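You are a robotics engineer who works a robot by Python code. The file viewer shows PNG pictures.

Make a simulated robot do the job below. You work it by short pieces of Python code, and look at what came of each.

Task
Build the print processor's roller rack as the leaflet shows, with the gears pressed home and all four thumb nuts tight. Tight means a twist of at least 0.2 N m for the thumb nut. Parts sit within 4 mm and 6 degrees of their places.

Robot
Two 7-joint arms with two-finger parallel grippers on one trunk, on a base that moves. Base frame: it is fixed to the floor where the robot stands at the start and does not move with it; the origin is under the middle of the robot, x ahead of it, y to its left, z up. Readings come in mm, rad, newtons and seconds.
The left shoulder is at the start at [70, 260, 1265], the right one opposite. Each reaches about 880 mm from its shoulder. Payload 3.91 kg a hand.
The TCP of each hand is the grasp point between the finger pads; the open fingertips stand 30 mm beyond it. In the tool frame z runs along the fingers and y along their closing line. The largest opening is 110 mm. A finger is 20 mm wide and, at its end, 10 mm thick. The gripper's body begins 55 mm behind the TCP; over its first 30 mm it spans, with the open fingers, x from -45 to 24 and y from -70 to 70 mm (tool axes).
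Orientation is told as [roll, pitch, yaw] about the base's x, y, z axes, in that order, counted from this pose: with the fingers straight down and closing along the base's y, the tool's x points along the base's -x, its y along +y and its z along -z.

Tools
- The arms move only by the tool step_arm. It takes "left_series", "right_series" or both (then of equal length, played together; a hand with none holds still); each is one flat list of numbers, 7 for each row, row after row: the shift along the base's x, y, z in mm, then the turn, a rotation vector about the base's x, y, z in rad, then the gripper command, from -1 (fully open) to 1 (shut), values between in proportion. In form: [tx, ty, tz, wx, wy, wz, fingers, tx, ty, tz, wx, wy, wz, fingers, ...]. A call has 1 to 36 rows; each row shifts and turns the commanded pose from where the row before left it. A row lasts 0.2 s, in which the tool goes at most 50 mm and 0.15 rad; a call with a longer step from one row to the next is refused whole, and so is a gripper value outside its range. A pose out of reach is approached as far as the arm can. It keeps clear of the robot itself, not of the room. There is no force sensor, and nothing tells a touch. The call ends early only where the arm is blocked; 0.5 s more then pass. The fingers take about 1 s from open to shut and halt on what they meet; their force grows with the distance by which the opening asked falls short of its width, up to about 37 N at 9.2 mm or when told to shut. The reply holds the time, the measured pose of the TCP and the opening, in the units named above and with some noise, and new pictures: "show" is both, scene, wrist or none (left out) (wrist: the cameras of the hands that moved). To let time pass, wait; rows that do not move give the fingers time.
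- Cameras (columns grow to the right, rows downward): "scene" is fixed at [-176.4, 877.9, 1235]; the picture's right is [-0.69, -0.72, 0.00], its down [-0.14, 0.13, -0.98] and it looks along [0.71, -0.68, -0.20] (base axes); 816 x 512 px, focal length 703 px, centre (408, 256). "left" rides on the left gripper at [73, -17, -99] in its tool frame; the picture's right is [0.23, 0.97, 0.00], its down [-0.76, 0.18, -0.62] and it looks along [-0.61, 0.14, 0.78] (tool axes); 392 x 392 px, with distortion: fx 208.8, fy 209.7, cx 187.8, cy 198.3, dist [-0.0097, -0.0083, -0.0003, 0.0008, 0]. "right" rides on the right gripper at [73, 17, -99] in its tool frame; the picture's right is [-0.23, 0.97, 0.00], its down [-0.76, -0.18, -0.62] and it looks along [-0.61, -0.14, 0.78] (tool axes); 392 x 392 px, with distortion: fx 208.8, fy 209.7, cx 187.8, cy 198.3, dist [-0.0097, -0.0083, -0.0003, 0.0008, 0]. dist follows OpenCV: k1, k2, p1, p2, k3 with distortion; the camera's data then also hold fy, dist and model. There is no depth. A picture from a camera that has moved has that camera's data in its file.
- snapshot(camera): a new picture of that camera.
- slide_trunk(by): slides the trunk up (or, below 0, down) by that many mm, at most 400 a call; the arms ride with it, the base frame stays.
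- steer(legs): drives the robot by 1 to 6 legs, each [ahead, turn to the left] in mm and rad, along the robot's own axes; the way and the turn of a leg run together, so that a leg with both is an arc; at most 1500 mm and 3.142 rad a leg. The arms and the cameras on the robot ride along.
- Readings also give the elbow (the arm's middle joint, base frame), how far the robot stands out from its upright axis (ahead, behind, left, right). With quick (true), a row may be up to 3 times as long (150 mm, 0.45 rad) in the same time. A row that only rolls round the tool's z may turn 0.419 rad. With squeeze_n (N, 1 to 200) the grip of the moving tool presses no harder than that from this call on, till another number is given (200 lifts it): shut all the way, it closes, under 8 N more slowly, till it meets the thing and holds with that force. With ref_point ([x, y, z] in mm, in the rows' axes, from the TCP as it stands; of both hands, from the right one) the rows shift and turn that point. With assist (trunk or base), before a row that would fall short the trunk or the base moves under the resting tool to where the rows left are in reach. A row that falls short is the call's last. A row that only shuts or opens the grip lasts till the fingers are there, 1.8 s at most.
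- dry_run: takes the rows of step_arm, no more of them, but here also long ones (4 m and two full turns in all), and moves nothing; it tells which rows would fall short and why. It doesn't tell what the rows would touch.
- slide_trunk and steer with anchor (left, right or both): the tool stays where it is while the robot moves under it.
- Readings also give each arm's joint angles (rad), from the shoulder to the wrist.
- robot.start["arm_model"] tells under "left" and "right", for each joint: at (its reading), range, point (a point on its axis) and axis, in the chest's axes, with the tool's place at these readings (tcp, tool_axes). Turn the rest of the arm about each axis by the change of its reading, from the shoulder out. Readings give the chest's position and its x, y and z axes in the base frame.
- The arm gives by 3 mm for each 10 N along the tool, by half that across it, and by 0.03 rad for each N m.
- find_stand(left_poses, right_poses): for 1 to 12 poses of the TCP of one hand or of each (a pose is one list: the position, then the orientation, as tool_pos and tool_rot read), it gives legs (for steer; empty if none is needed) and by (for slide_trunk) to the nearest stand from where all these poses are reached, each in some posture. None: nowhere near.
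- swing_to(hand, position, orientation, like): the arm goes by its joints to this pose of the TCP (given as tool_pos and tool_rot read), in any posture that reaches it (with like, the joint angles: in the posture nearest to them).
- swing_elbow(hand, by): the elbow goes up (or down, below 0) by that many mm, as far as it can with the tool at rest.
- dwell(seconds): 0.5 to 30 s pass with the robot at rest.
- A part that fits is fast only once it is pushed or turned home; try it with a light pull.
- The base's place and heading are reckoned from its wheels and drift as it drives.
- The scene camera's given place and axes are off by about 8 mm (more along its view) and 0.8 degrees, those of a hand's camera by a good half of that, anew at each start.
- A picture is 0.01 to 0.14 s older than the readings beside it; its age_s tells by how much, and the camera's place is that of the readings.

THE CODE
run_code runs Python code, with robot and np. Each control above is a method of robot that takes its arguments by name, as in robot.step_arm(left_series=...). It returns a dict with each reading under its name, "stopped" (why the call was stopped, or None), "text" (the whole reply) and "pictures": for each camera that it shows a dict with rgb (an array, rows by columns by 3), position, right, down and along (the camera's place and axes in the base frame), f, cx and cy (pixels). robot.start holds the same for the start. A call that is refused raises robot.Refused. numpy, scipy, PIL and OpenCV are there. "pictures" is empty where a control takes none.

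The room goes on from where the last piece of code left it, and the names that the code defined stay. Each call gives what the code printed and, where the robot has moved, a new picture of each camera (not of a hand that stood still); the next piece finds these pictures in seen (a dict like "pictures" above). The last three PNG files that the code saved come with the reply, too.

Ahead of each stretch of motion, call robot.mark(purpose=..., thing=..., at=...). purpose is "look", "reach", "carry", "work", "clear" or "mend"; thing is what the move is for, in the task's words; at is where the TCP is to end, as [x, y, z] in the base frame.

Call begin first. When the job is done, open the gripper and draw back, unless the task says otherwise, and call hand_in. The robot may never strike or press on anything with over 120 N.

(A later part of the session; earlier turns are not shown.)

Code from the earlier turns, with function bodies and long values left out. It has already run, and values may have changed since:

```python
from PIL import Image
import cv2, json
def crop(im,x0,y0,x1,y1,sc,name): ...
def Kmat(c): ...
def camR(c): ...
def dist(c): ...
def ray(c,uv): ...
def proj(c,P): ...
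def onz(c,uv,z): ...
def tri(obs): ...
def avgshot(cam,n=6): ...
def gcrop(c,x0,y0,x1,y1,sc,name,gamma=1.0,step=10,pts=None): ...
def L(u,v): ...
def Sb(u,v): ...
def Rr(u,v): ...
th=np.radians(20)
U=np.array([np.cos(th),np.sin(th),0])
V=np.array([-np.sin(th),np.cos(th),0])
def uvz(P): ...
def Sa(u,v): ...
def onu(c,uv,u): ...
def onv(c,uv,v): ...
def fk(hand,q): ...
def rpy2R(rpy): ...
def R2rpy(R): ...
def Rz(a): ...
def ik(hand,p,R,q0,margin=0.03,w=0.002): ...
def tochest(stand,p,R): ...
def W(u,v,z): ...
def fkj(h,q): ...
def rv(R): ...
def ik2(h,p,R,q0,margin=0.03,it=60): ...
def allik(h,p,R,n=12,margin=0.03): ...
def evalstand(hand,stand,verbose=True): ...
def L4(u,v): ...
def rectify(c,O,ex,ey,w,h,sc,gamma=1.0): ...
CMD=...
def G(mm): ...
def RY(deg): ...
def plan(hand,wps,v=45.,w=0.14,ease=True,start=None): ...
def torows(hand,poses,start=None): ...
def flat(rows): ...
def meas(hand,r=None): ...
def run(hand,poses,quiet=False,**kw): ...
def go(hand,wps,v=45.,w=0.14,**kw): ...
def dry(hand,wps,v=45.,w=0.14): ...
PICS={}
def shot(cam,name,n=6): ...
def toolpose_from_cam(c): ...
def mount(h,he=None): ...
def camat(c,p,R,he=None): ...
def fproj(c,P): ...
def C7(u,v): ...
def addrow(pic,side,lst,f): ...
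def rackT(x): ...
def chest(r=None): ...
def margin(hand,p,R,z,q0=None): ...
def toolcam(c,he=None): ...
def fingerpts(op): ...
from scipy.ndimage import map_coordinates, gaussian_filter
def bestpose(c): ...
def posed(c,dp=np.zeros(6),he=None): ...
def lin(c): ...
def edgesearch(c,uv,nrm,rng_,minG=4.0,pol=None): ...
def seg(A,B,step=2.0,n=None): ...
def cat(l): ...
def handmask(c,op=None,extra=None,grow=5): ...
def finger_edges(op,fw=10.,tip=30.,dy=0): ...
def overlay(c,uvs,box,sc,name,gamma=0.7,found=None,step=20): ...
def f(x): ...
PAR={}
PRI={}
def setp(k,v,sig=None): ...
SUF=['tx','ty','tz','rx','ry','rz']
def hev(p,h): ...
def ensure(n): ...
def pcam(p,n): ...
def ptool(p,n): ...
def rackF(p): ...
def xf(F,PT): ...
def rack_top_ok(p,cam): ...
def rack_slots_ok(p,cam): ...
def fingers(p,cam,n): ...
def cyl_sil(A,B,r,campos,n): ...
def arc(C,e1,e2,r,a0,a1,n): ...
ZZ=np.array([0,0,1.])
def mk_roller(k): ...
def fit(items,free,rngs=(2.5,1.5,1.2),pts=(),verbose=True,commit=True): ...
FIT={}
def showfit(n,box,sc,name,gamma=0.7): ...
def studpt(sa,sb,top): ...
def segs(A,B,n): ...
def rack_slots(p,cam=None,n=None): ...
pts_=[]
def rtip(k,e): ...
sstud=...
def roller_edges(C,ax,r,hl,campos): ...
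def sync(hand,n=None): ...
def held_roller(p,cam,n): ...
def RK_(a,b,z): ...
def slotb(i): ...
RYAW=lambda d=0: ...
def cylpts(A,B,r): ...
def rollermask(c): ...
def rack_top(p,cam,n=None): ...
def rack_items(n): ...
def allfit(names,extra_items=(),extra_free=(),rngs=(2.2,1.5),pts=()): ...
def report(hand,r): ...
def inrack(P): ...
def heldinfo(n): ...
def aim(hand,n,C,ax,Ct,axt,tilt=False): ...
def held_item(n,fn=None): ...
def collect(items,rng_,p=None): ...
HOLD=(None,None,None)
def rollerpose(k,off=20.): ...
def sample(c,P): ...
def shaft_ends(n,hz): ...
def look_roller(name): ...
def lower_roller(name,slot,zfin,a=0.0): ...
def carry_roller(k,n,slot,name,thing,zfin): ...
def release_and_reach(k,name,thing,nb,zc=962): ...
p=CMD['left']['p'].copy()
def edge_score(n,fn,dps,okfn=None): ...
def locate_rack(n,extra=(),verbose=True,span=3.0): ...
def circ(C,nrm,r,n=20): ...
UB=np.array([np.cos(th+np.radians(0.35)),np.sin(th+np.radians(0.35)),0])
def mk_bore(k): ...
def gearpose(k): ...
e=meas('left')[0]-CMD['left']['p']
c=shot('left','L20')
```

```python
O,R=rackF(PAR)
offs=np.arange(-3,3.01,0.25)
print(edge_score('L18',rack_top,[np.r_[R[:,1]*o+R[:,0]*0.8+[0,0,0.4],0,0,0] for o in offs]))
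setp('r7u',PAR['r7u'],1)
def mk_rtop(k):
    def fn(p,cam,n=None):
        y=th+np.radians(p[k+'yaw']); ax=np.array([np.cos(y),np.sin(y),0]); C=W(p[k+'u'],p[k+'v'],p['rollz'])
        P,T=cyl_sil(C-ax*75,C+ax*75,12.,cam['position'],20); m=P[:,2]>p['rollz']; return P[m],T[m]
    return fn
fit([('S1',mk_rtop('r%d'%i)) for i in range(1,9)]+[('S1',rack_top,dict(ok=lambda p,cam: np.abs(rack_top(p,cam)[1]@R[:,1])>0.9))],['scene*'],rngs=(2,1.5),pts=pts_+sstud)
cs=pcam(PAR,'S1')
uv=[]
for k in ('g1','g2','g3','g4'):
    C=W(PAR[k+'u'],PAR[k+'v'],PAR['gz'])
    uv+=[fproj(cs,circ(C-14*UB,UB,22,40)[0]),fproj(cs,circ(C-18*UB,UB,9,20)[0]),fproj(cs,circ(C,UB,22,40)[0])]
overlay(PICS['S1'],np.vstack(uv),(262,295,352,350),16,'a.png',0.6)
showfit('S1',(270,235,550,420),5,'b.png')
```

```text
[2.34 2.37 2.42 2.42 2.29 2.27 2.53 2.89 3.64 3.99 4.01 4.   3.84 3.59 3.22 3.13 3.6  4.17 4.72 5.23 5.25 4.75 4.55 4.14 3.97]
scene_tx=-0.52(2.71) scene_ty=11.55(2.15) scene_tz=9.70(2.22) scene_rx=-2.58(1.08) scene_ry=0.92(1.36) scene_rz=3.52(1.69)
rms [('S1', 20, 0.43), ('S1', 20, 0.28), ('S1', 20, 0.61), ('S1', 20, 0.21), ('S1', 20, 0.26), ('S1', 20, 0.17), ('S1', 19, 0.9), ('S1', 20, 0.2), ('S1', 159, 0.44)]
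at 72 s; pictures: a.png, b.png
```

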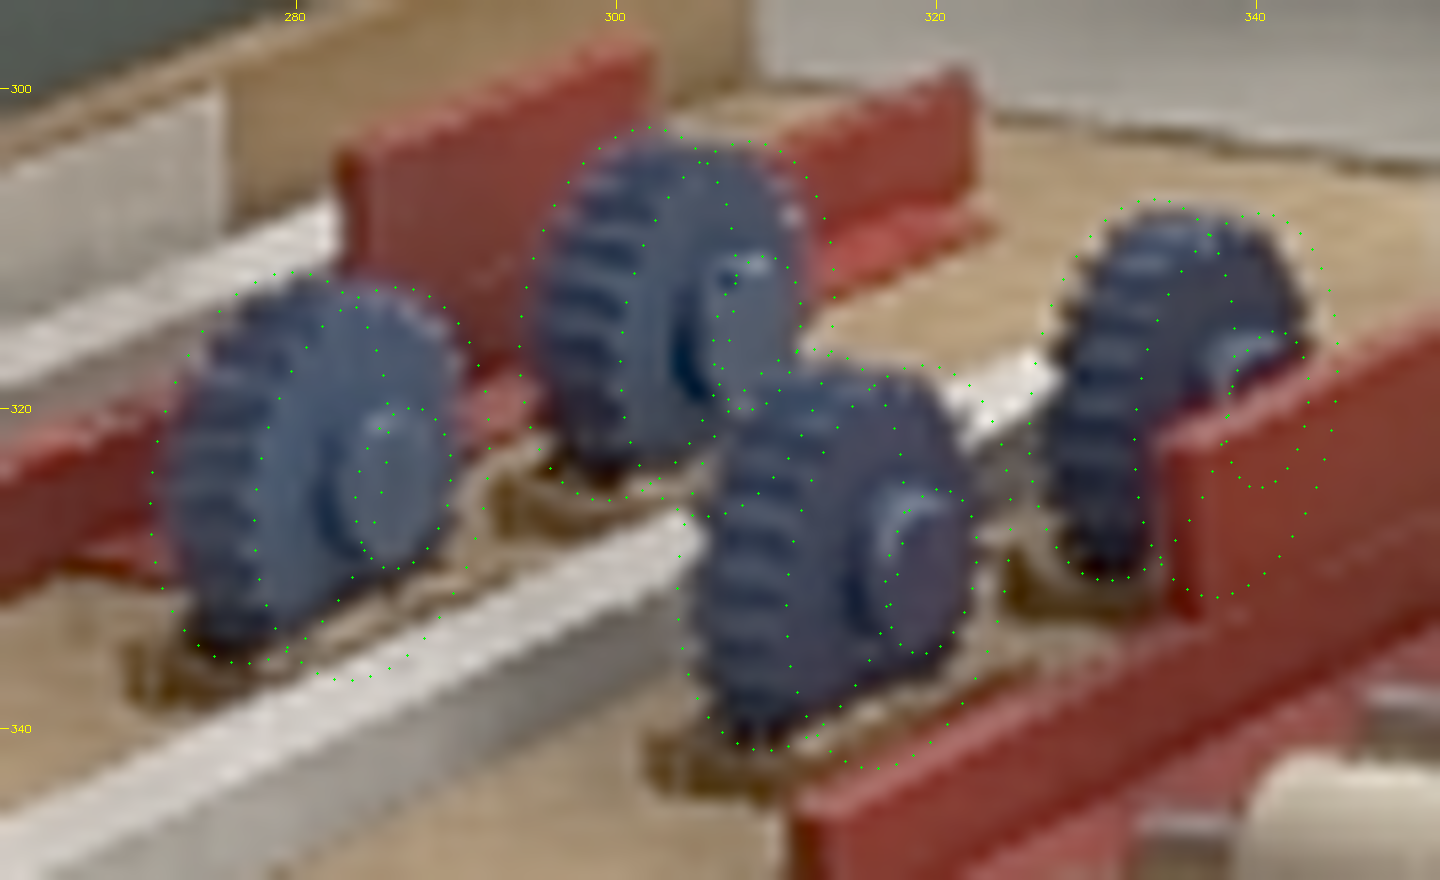

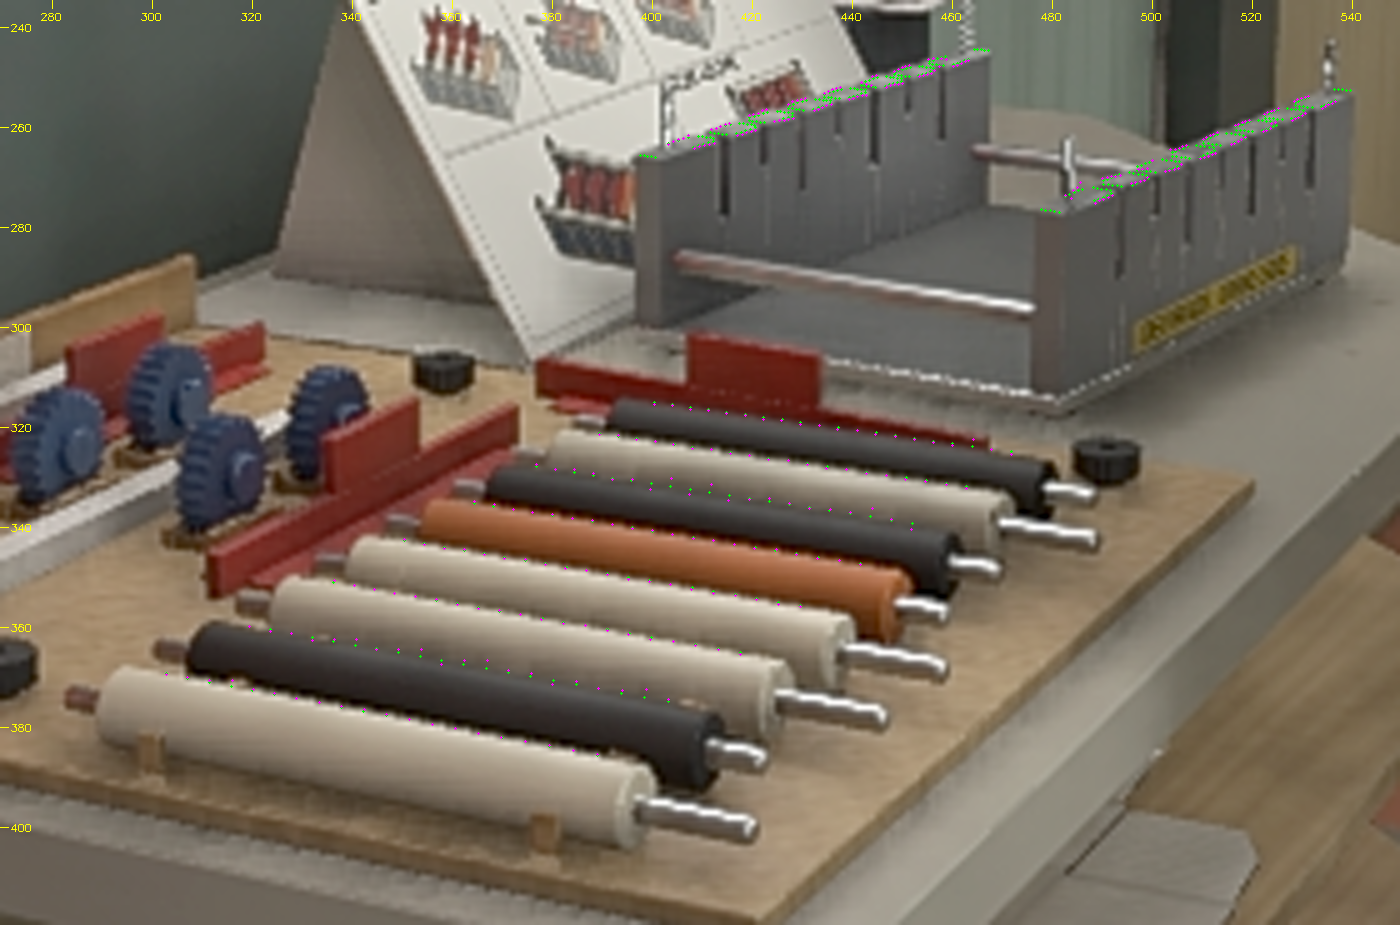

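```python
def locate_rack(n,extra=(),verbose=True,span=3.0):
    ensure(n); O,R=rackF(PAR); dp=np.zeros(6)
    c=PICS[n]; im=gaussian_filter(lin(c),(0.7,0.7,0))
    g=[(a,b,0) for a in np.arange(-2,2.1,0.5) for b in np.arange(-span,span+0.01,0.4)]
    for it in range(2):
        dps=[np.r_[R@np.array(x),0,0,0] for x in g]
        sc=edge_score(n,rack_top,dps)*np.exp(-0.01*(np.array(g)**2).sum(1)); k=int(sc.argmax()); dp=dps[k]; a,b,z=g[k]
        g=[(a+da,b+db,dz) for da in(-.3,0,.3) for db in(-.3,0,.3) for dz in(-1,-.5,0,.5,1)]
    for k,v in zip(SUF,dp): PAR[n+'_'+k]=v
    for k in SUF[:3]: PRI[n+'_'+k]=(0,1.0)
    fit(rack_items(n)+list(extra),[n+'*'],rngs=(1.8,1.5),verbose=verbose)
    print(n,'vis-meas(rack axes)',(ptool(PAR,n)[0]-PICS[n]['meas'][0])@R)
for n in ('L10','L18'): locate_rack(n,verbose=False)
setp('lowz',-33.3,2)
for i in range(4): setp('lb%d'%i,0,0.35); setp('la%d'%i,0,1.5)
def mk_low(i,z='lowz'):
    def fn(p,cam,n=None):
        O,R=rackF(p); C=O+R@np.array([0,(1.5-i)*p['pitch']+p['lb%d'%i],p[z]])
        return cyl_sil(C-R[:,0]*78,C+R[:,0]*75,p['rollr'],cam['position'],30)
    return fn
S2=shot('scene','S2')
its=[('L12',mk_low(0)),('L15',mk_low(0)),('L15',mk_low(1)),('L17',mk_low(1)),('L17',mk_low(2)),('L18',mk_low(2))]
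fit(its,['lowz','lb0','lb1','lb2'],rngs=(2.5,1.5))
cs=pcam(PAR,'S2'); uv=[]
for i in range(4):
    A=RK_(-101.6,slotb(i),PAR['lowz']);B=RK_(-120,slotb(i),PAR['lowz'])
    uv+=[fproj(cs,cyl_sil(A,B,4,cs['position'],5)[0]),fproj(cs,circ(B,R[:,0],4,8)[0]),fproj(cs,mk_low(i)(PAR,cs)[0][::3])]
overlay(S2,np.vstack(uv),(440,245,550,320),14,'a.png',0.7)
```

```text
L10 vis-meas(rack axes) [-1.18 -0.56 -0.34]
L18 vis-meas(rack axes) [0.81 1.31 1.07]
lowz=-32.52(0.18) lb0=0.48(0.10) lb1=0.26(0.10) lb2=-0.05(0.08)
rms [('L12', 60, 0.41), ('L15', 43, 0.41), ('L15', 58, 0.51), ('L17', 39, 0.61), ('L17', 58, 0.25), ('L18', 56, 0.34)]
at 72 s; pictures: a.png
```

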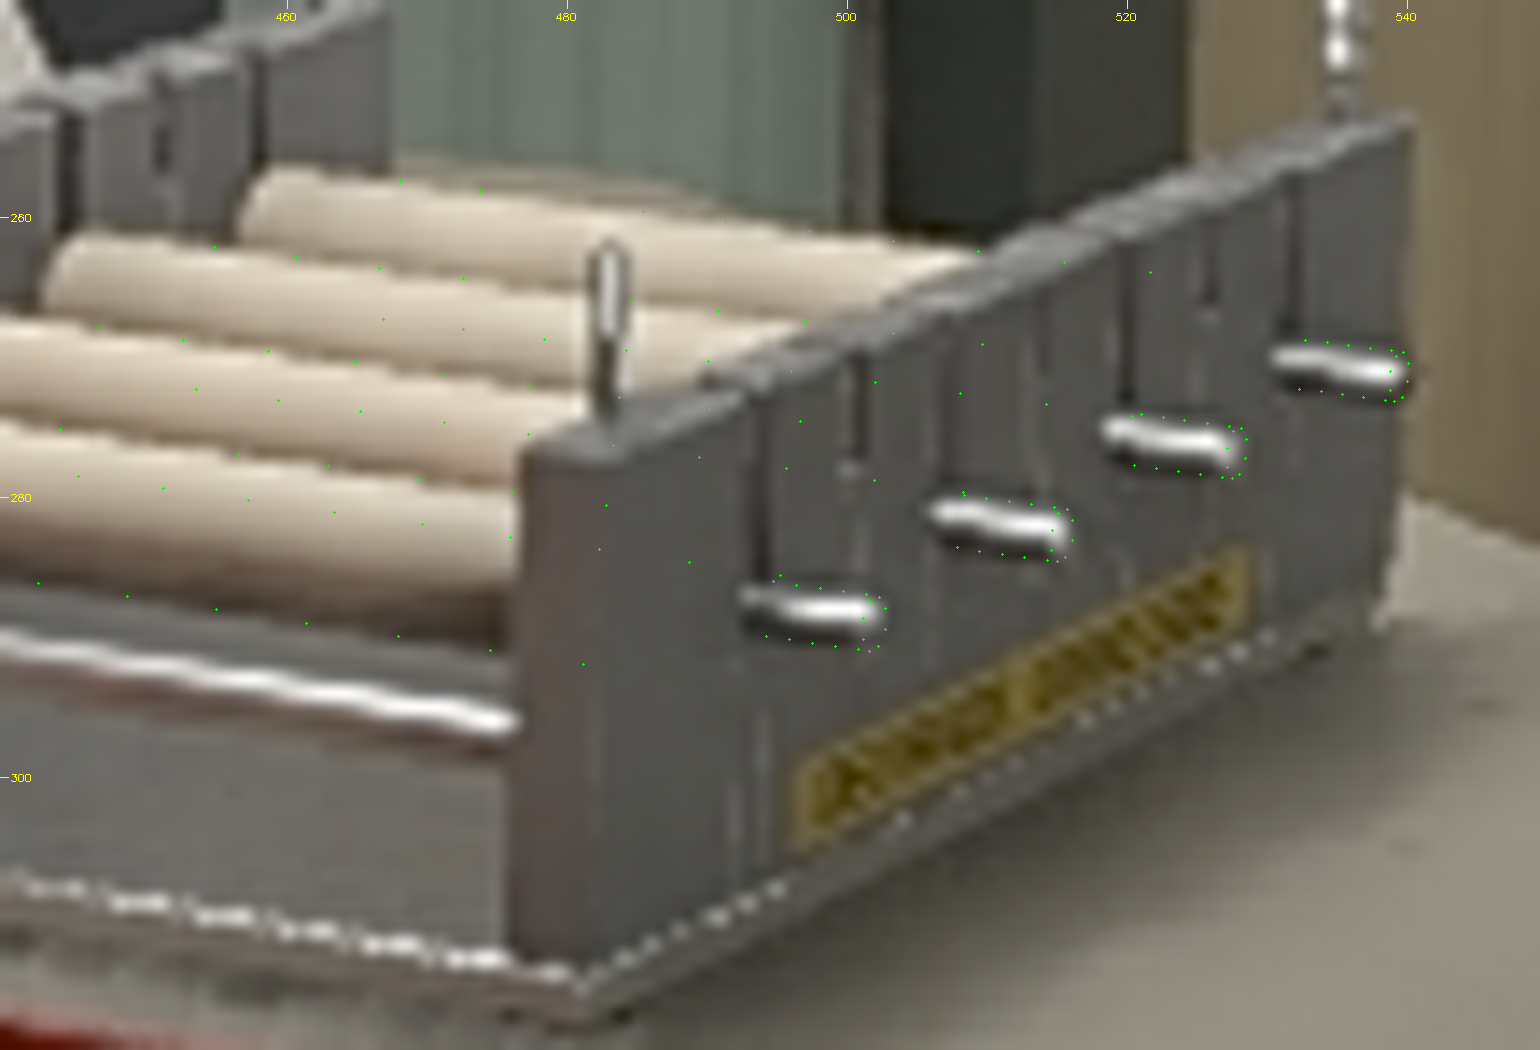

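```python
def grip_at(t,R,n,g=1.0,v=11,**kw):
    tv,Rv=ptool(PAR,n); cm=PICS[n]['cmd']; vm=tv-PICS[n]['meas'][0]; e=tv-cm['p']
    r=go('left',[(t-e+[0,0,10],R,None)],v=v,quiet=True)
    e=meas('left',r)[0]+vm-CMD['left']['p']
    go('left',[(t-e,None,None,6),(None,None,g)],**kw)
    print('grip offset',uvz(meas('left')[0]+vm-t))
grip_at(gearpose('g1'),RY(-179.8),'L20')
c=shot('left','L21')
def held_bore(p,cam,n):
    t,R=ptool(p,n); return circ(t+R@np.array([p['bx'],p['by'],p['bz']]),R[:,0],p['borer'])
fit([('L21',mk_bore('g2'),dict(nomask=True,minG=2))],['L21*'],rngs=(4,2,1.5))
t,R=ptool(PAR,'L21'); b0=R.T@(W(PAR['g1u'],PAR['g1v'],PAR['gz'])-t); print('expected bore in tool',b0)
setp('bx',b0[0],0.5);setp('by',0,0.7);setp('bz',b0[2],0.6)
fit([('L21',held_bore,dict(nomask=True,minG=2))],['bx','by','bz'],rngs=(4,2,1.5))
showfit('L21',(110,110,270,250),9,'b.png',0.55)
```

```text
left t=75.3 at [ 805.01 -153.91  899.7 ] err [-1.75  1.78 -0.25] rot-err(mrad) [ 0. -3.  1.] open 42.3 q [ 1.38  1.27 -2.09  1.61 -0.87 -0.08 -0.59] chestz 1359.0 stopped None
grip offset [-0.82  1.12  0.37]
L21_tx=-0.01(0.36) L21_ty=-0.38(0.18) L21_tz=-0.19(0.48) L21_rx=-0.15(1.49) L21_ry=0.05(1.50) L21_rz=0.07(1.48)
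rms [('L21', 20, 0.26)]
expected bore in tool [13.01  0.45 19.73]
bx=12.93(0.29) by=-0.11(0.15) bz=19.64(0.49)
rms [('L21', 20, 0.11)]
at 75 s; pictures: scene, left, b.png
```

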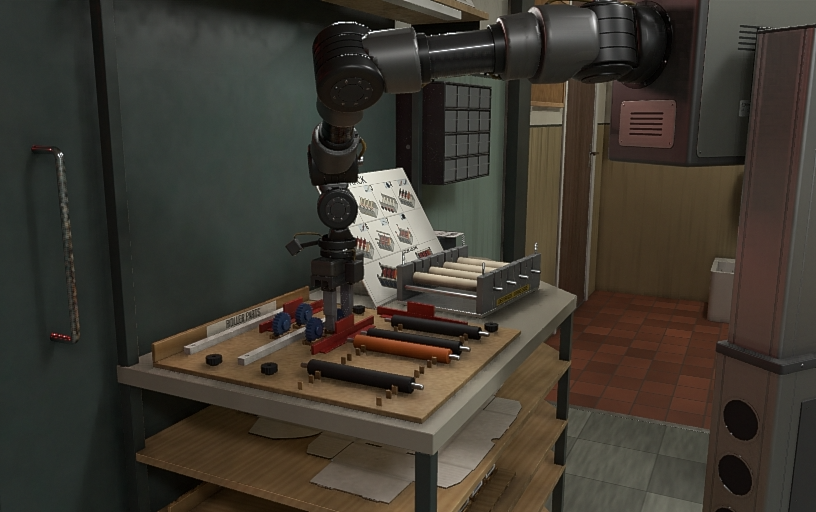

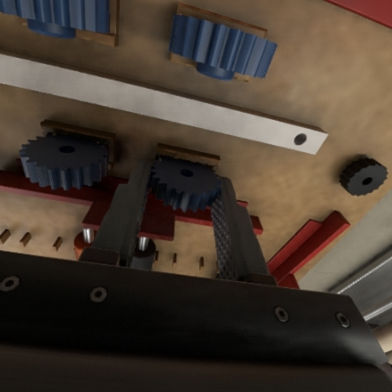

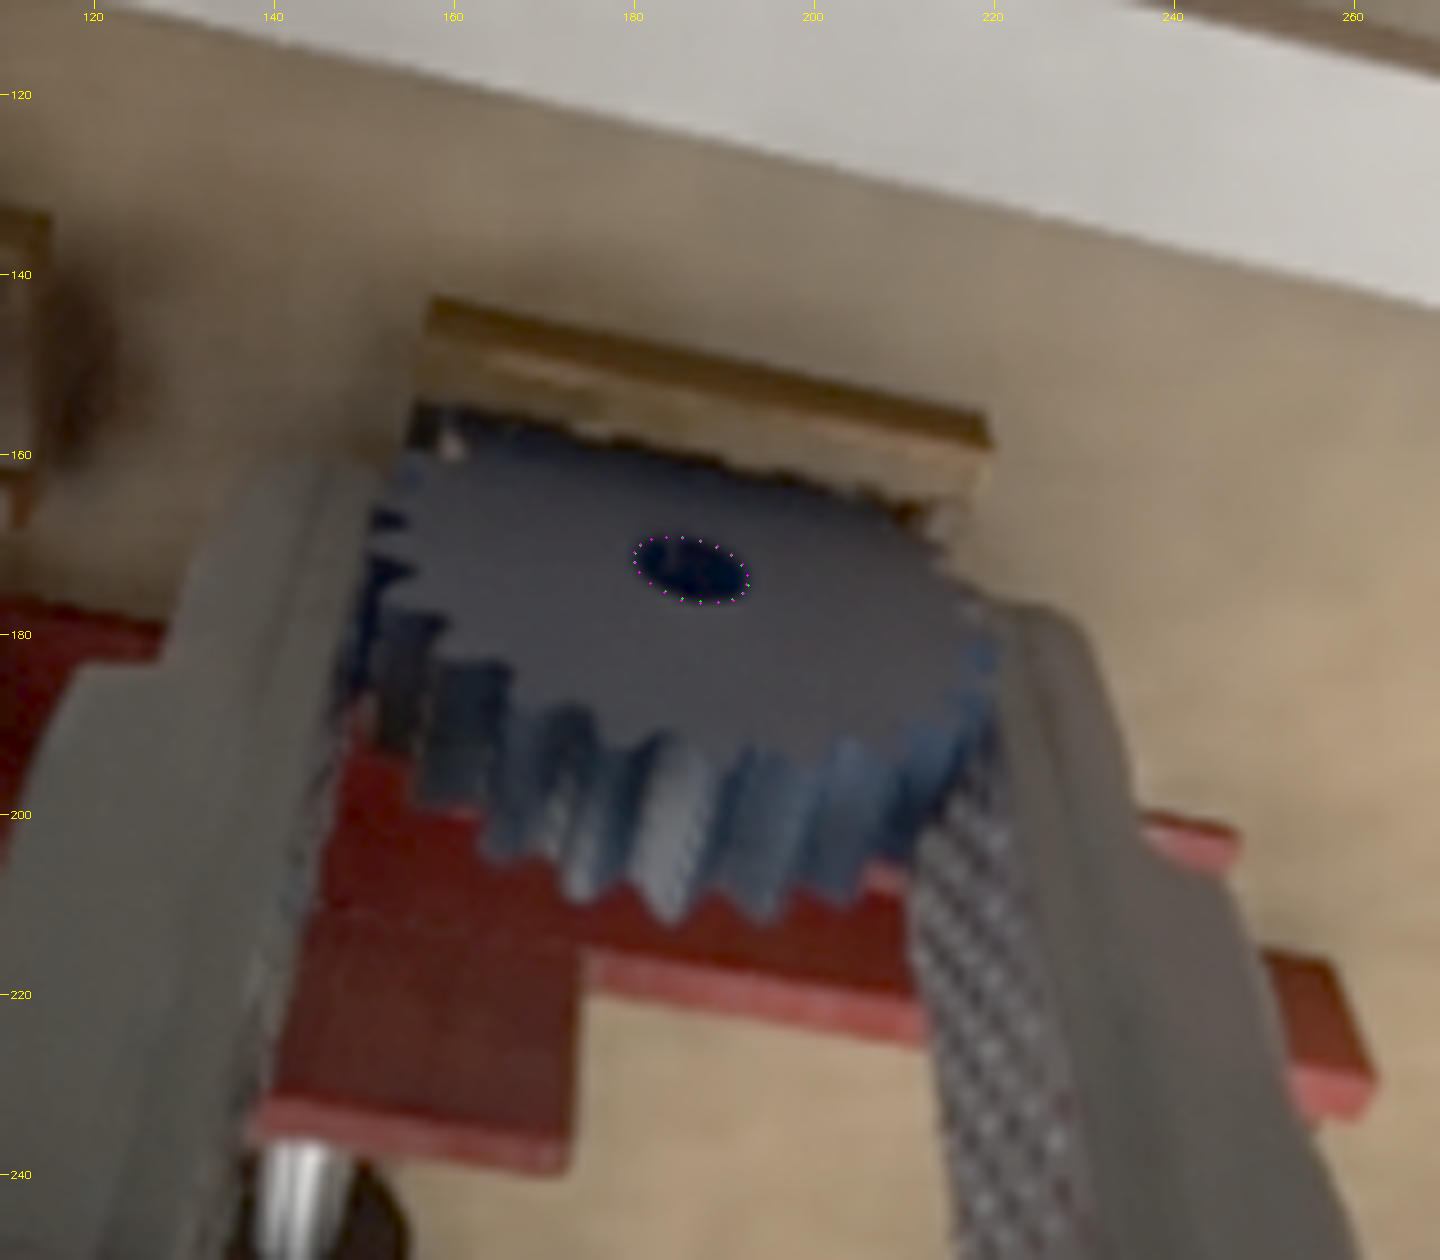

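```python
SHZ=-32.8
def gear_tcp(i,aface): return RK_(aface-PAR['bx'],slotb(i),SHZ+PAR['bz'])
def carry_gear(i,thing,B):
    p=CMD['left']['p'].copy(); b=slotb(i)
    robot.mark(purpose='carry',thing=thing,at=list(gear_tcp(i,-124)))
    wps=[(p+[0,0,20],None,None,12),(p+W(-4,-8,58),None,None,22),(RK_(20,190,56),RY(-183),None),(RK_(-85,min(b+25,80),58),RYAW(),None),(RK_(-146,min(b+3,95),54),None,None,32),(gear_tcp(i,-138)-B+[0,0,14],None,None,20),(gear_tcp(i,-137)-B,None,None,7),(gear_tcp(i,-126)-B,None,None,4),HOLD]
    print(dry('left',wps)); go('left',wps)
def gearmask(c):
    b=np.array([PAR['bx'],0,PAR['bz']]); c['mask']=handmask(c,extra=[cylpts(b,b-[14,0,0],22)])
def gearinfo(n):
    t,R=ptool(PAR,n); C=t+R@np.array([PAR['bx'],PAR['by'],PAR['bz']]); print('bore in rack',inrack(C),'axis',R[:,0]@rackF(PAR)[1]*1000); return C,R[:,0]
def look_gear(n,i):
    c=shot('left',n); gearmask(c)
    fit([(n,held_bore,dict(nomask=True,minG=2))],['bx','by','bz'],rngs=(3,2,1.5)); D=FIT['D']
    locate_rack(n); FIT['D']+=D; gearinfo(n); print('target b',slotb(i))
    showfit(n,(0,0,392,280),4,'a.png',0.6)
carry_gear(0,'first gear',W(1,-1,-1))
look_gear('L22',0)
```

```text
every row is in reach
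left t=80.5 at [ 565.22 -418.88  924.3 ] err [ 0.79  0.26 -0.24] rot-err(mrad) [0. 2. 2.] open 42.3 q [ 1.37  0.53 -2.04  2.18 -1.18 -0.47  0.59] chestz 1357.9 stopped None
bx=12.93(0.30) by=-0.06(0.20) bz=19.56(0.49)
rms [('L22', 16, 0.35)]
L22_tx=0.44(0.08) L22_ty=0.88(0.10) L22_tz=0.13(0.15) L22_rx=-0.69(1.32) L22_ry=-0.06(1.48) L22_rz=-0.71(1.15)
rms [('L22', 66, 0.32)]
L22 vis-meas(rack axes) [ 0.32 -0.32 -0.27]
bore in rack [-126.06   99.63  -32.26] axis [1000.      1.17   -2.53]
target b 98.6601904823456
at 81 s; pictures: scene, left, a.png
```

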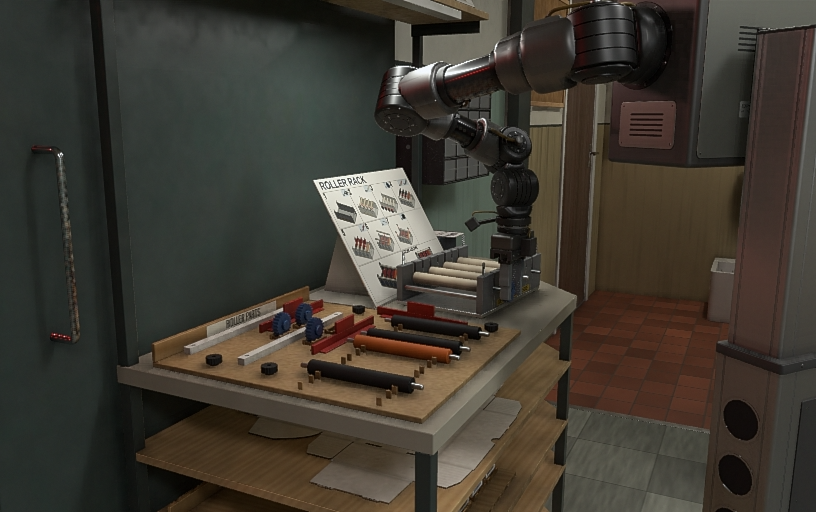

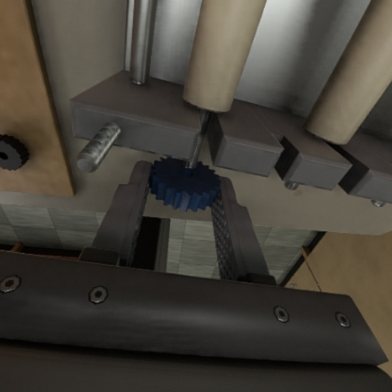

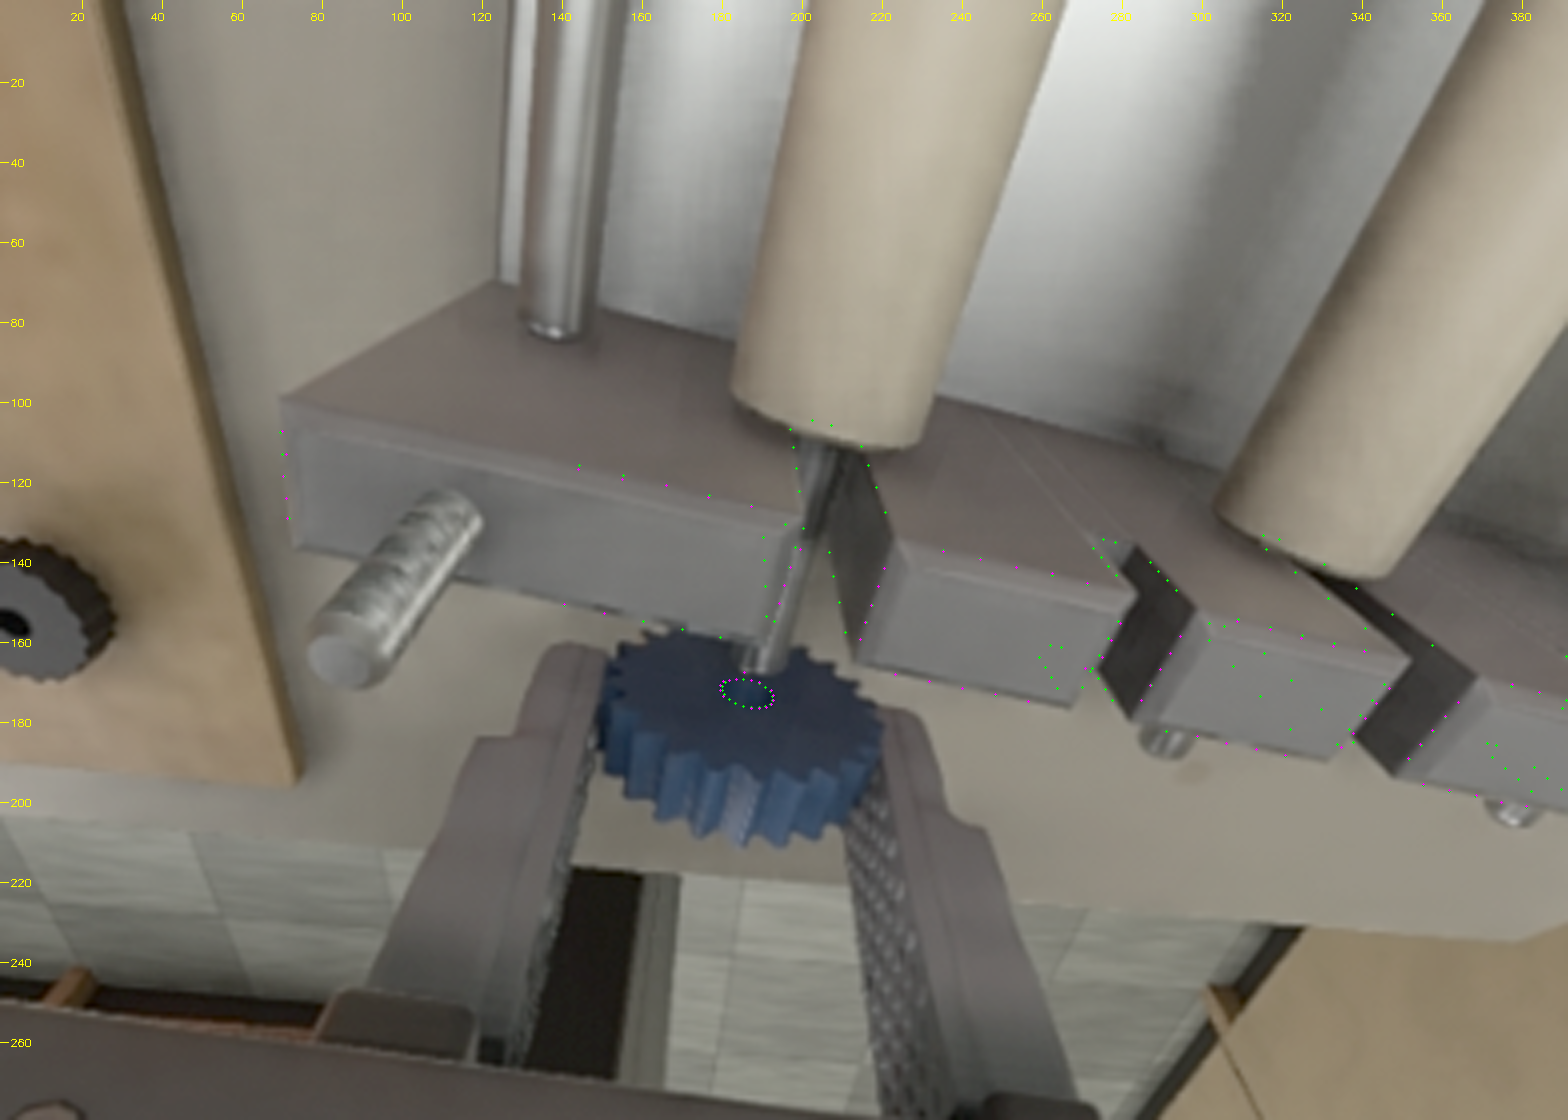

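```python
def mk_lownear(i):
    def fn(p,cam,n=None):
        O,R=rackF(p); C=O+R@np.array([p['la%d'%i],(1.5-i)*p['pitch']+p['lb%d'%i],p['lowz']]); ax=R[:,0]
        d=cam['position']-C; d=d-ax*(d@ax); d/=np.linalg.norm(d)
        return cat([cyl_sil(C-ax*82,C-ax*45,p['rollr'],cam['position'],14),arc(C-ax*(p['rollhl']-0.3),d,np.cross(ax,d),p['rollr']-0.4,-55,55,12)])
    return fn
def tipview(n,i,name='b.png'):
    cam=pcam(PAR,n); O,R=rackF(PAR); T=RK_(-120.3+PAR['la%d'%i],slotb(i)+PAR['lb%d'%i],PAR['lowz'])
    uv=[fproj(cam,circ(T,R[:,0],4,24)[0]),fproj(cam,cyl_sil(T,T+R[:,0]*30,4,cam['position'],15)[0])]
    overlay(PICS[n],np.vstack(uv),(150,110,240,200),14,name,0.55,fproj(cam,held_bore(PAR,cam,n)[0]),10)
fit([('L22',mk_lownear(0)),('L22',mk_lownear(1))],['la0','lb0','la1','lb1','lowz'],rngs=(3,2,1.5))
showfit('L22',(150,0,392,170),6,'a.png')
tipview('L22',0)
```

```text
la0=0.36(0.12) lb0=0.65(0.09) la1=0.01(0.12) lb1=0.61(0.24) lowz=-32.01(0.33)
rms [('L22', 37, 0.22), ('L22', 35, 0.26)]
at 81 s; pictures: a.png, b.png
```

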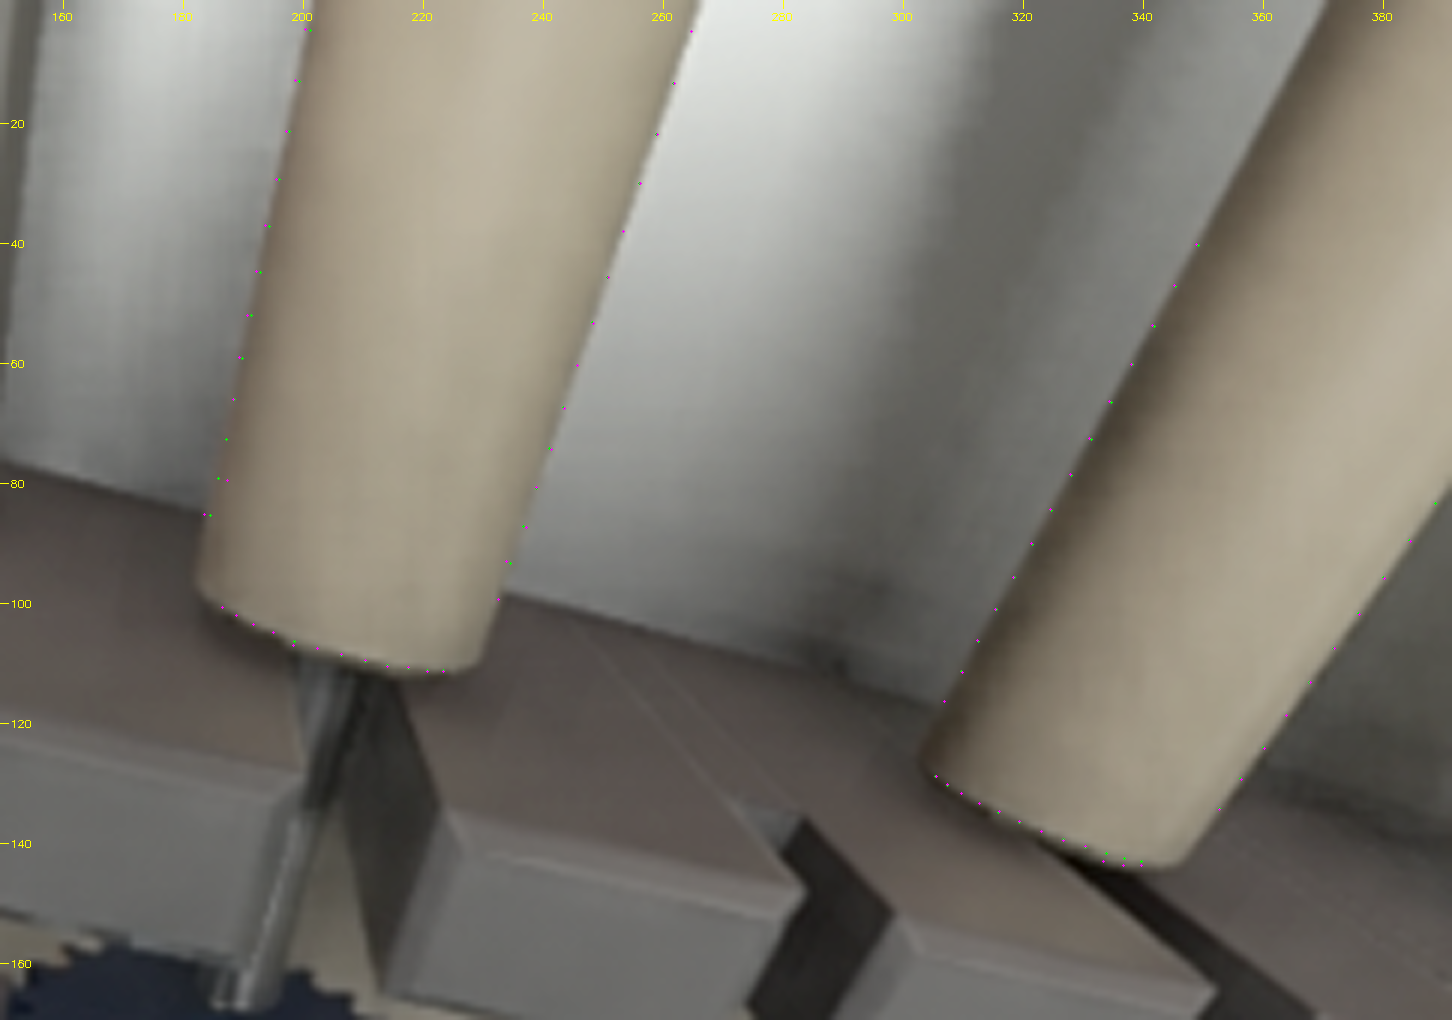

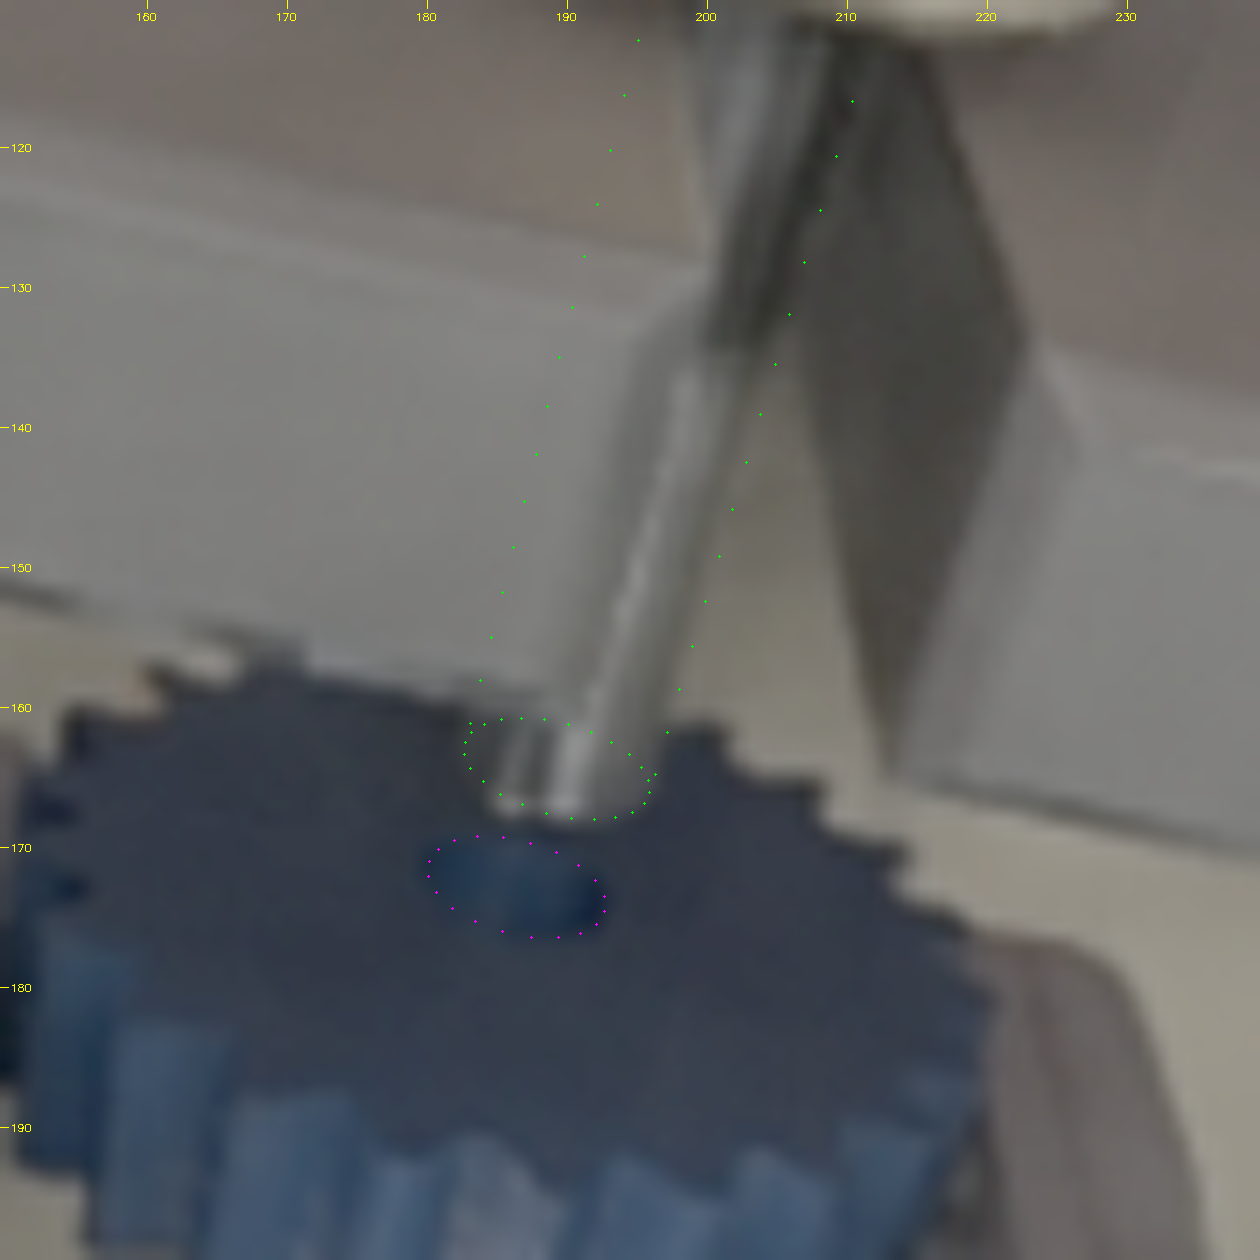

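```python
AX=rackF(PAR)[1][:,0]
def lag(hand='left'): return (meas(hand)[0]-CMD[hand]['p'])@rackF(PAR)[1]
print('lag before',lag())
p=CMD['left']['p'].copy()
robot.mark(purpose='work',thing='first gear',at=list(gear_tcp(0,-104)))
go('left',[(p+AX*14+[0,0,-0.1],None,None,2.5),HOLD]); print('lag',lag())
look_gear('L23',0)
fit([('L23',mk_lownear(0))],['la0','lb0'],rngs=(4,2,1.5))
```

```text
lag before [ 0.76  0.35 -0.24]
left t=82.1 at [ 578.36 -420.79  923.3 ] err [ 0.01 -0.19 -1.14] rot-err(mrad) [-1.  0. -0.] open 42.3 q [ 1.38  0.56 -2.04  2.15 -1.17 -0.45  0.53] chestz 1357.9 stopped None
lag [ 0.03 -0.18 -1.14]
bx=13.12(0.32) by=0.52(0.24) bz=19.75(0.50)
rms [('L23', 9, 0.29)]
L23_tx=0.26(0.10) L23_ty=0.93(0.11) L23_tz=0.76(0.14) L23_rx=0.19(1.36) L23_ry=0.16(1.48) L23_rz=-0.93(1.28)
rms [('L23', 59, 0.44), ('L23', 19, 0.52)]
L23 vis-meas(rack axes) [0.03 0.58 1.05]
bore in rack [-112.86   99.39  -32.1 ] axis [1000.     -0.78   -0.46]
target b 98.6601904823456
la0=0.41(0.10) lb0=0.79(0.06)
rms [('L23', 39, 0.34)]
at 82 s; pictures: scene, left, a.png
```

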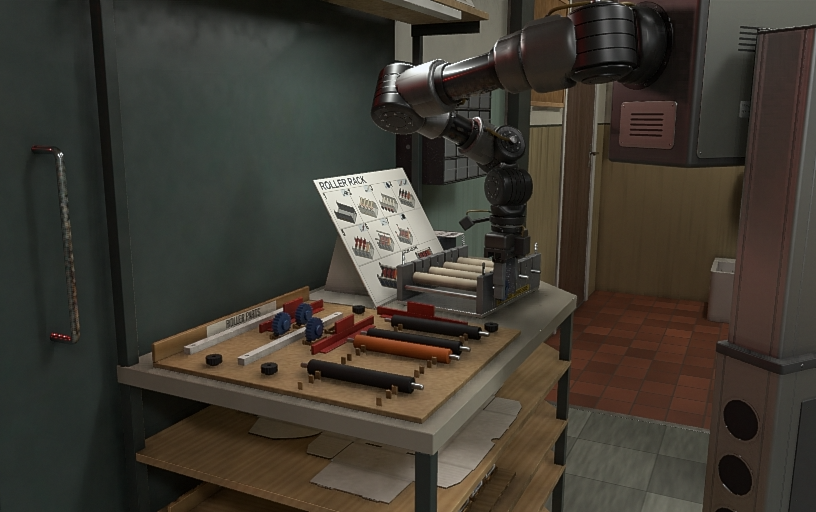

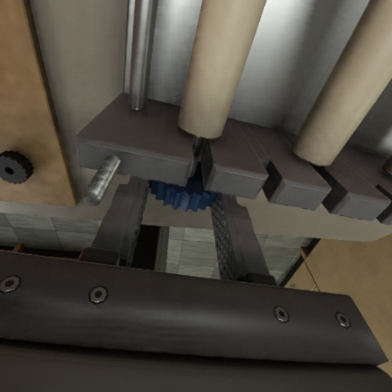

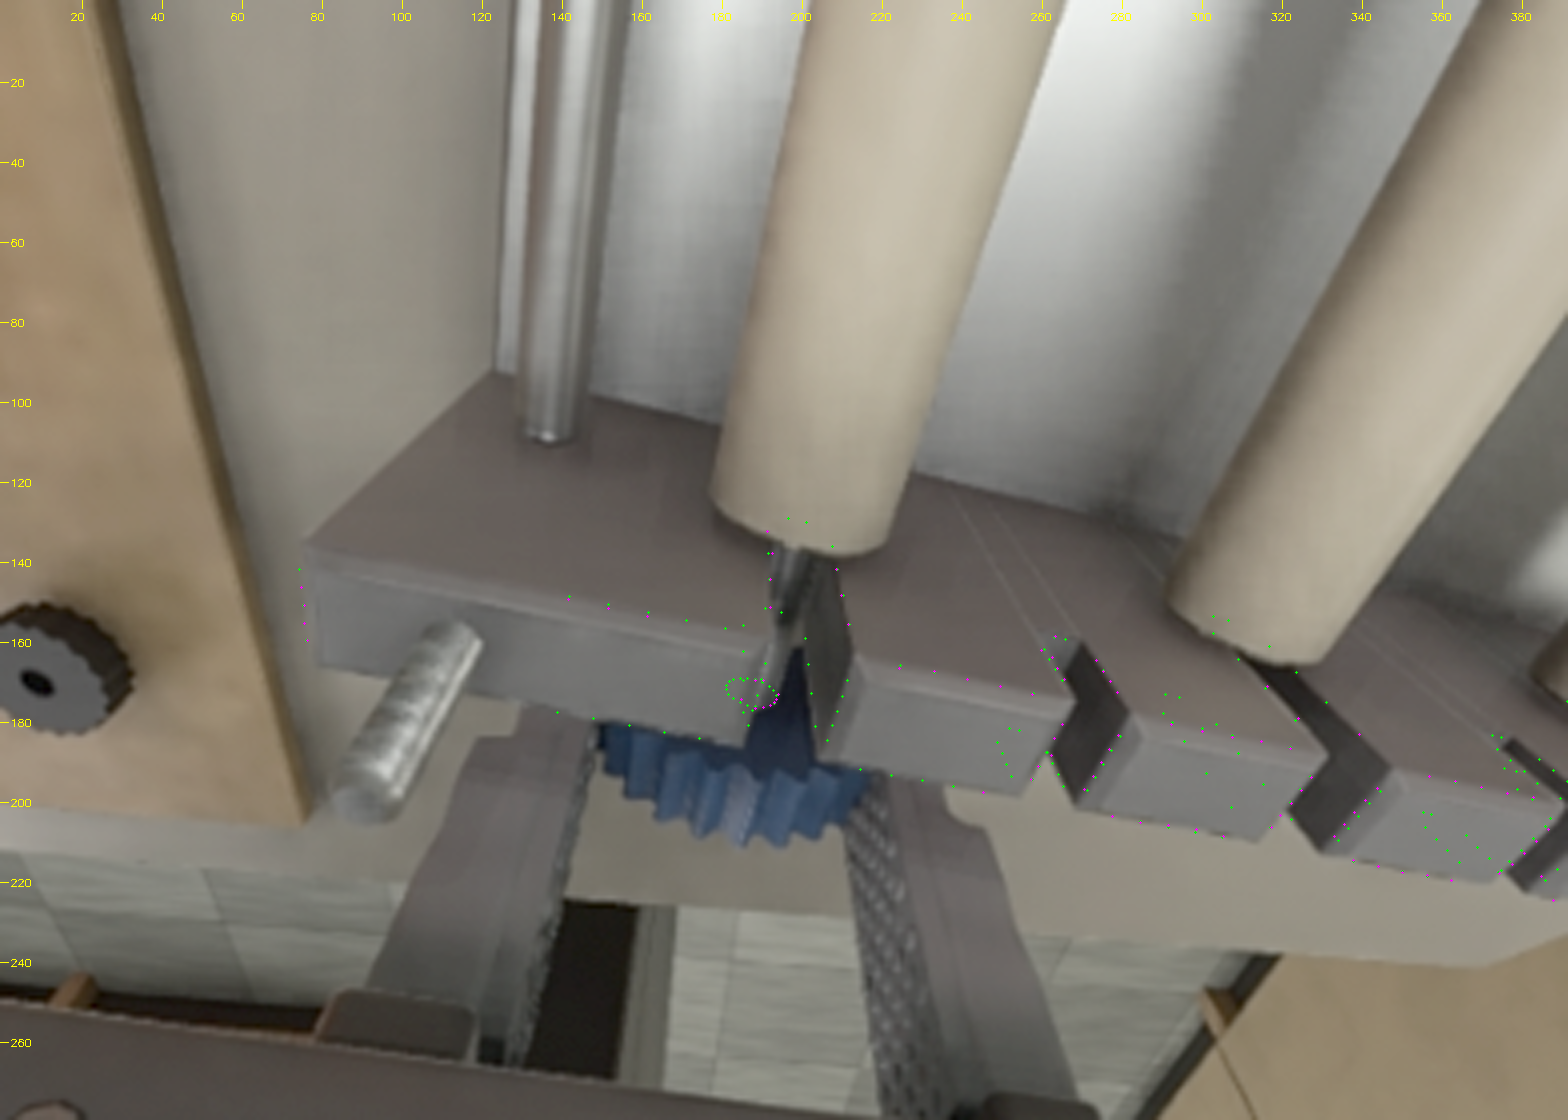

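```python
PAR['bx'],PAR['by'],PAR['bz']=12.93,-0.06,19.56
def press_check(n,i):
    c=shot('left',n); gearmask(c); locate_rack(n,verbose=False); D=FIT['D']; gearinfo(n)
    PRI['la%d'%i]=(1,2); fit([(n,mk_lownear(i))],['la%d'%i,'lb%d'%i],rngs=(5,2,1.5)); FIT['D']+=D
    showfit(n,(0,0,392,280),4,'a.png',0.6); print('lag',lag())
p=CMD['left']['p'].copy()
go('left',[(p+AX*8,None,None,2.0),HOLD]); press_check('L24',0)
```

```text
left t=83.2 at [ 584.01 -421.35  925.2 ] err [-2.3   0.08  0.76] rot-err(mrad) [-1.  2. -0.] open 42.3 q [ 1.38  0.57 -2.03  2.14 -1.16 -0.43  0.5 ] chestz 1357.0 stopped None
L24 vis-meas(rack axes) [-0.25  0.2  -0.9 ]
bore in rack [-107.69   99.62  -31.99] axis [1000.     -1.43   -2.24]
la0=1.65(0.11) lb0=0.77(0.07)
rms [('L24', 39, 0.41)]
lag [-2.3  -0.16  0.76]
at 83 s; pictures: scene, left, a.png
```

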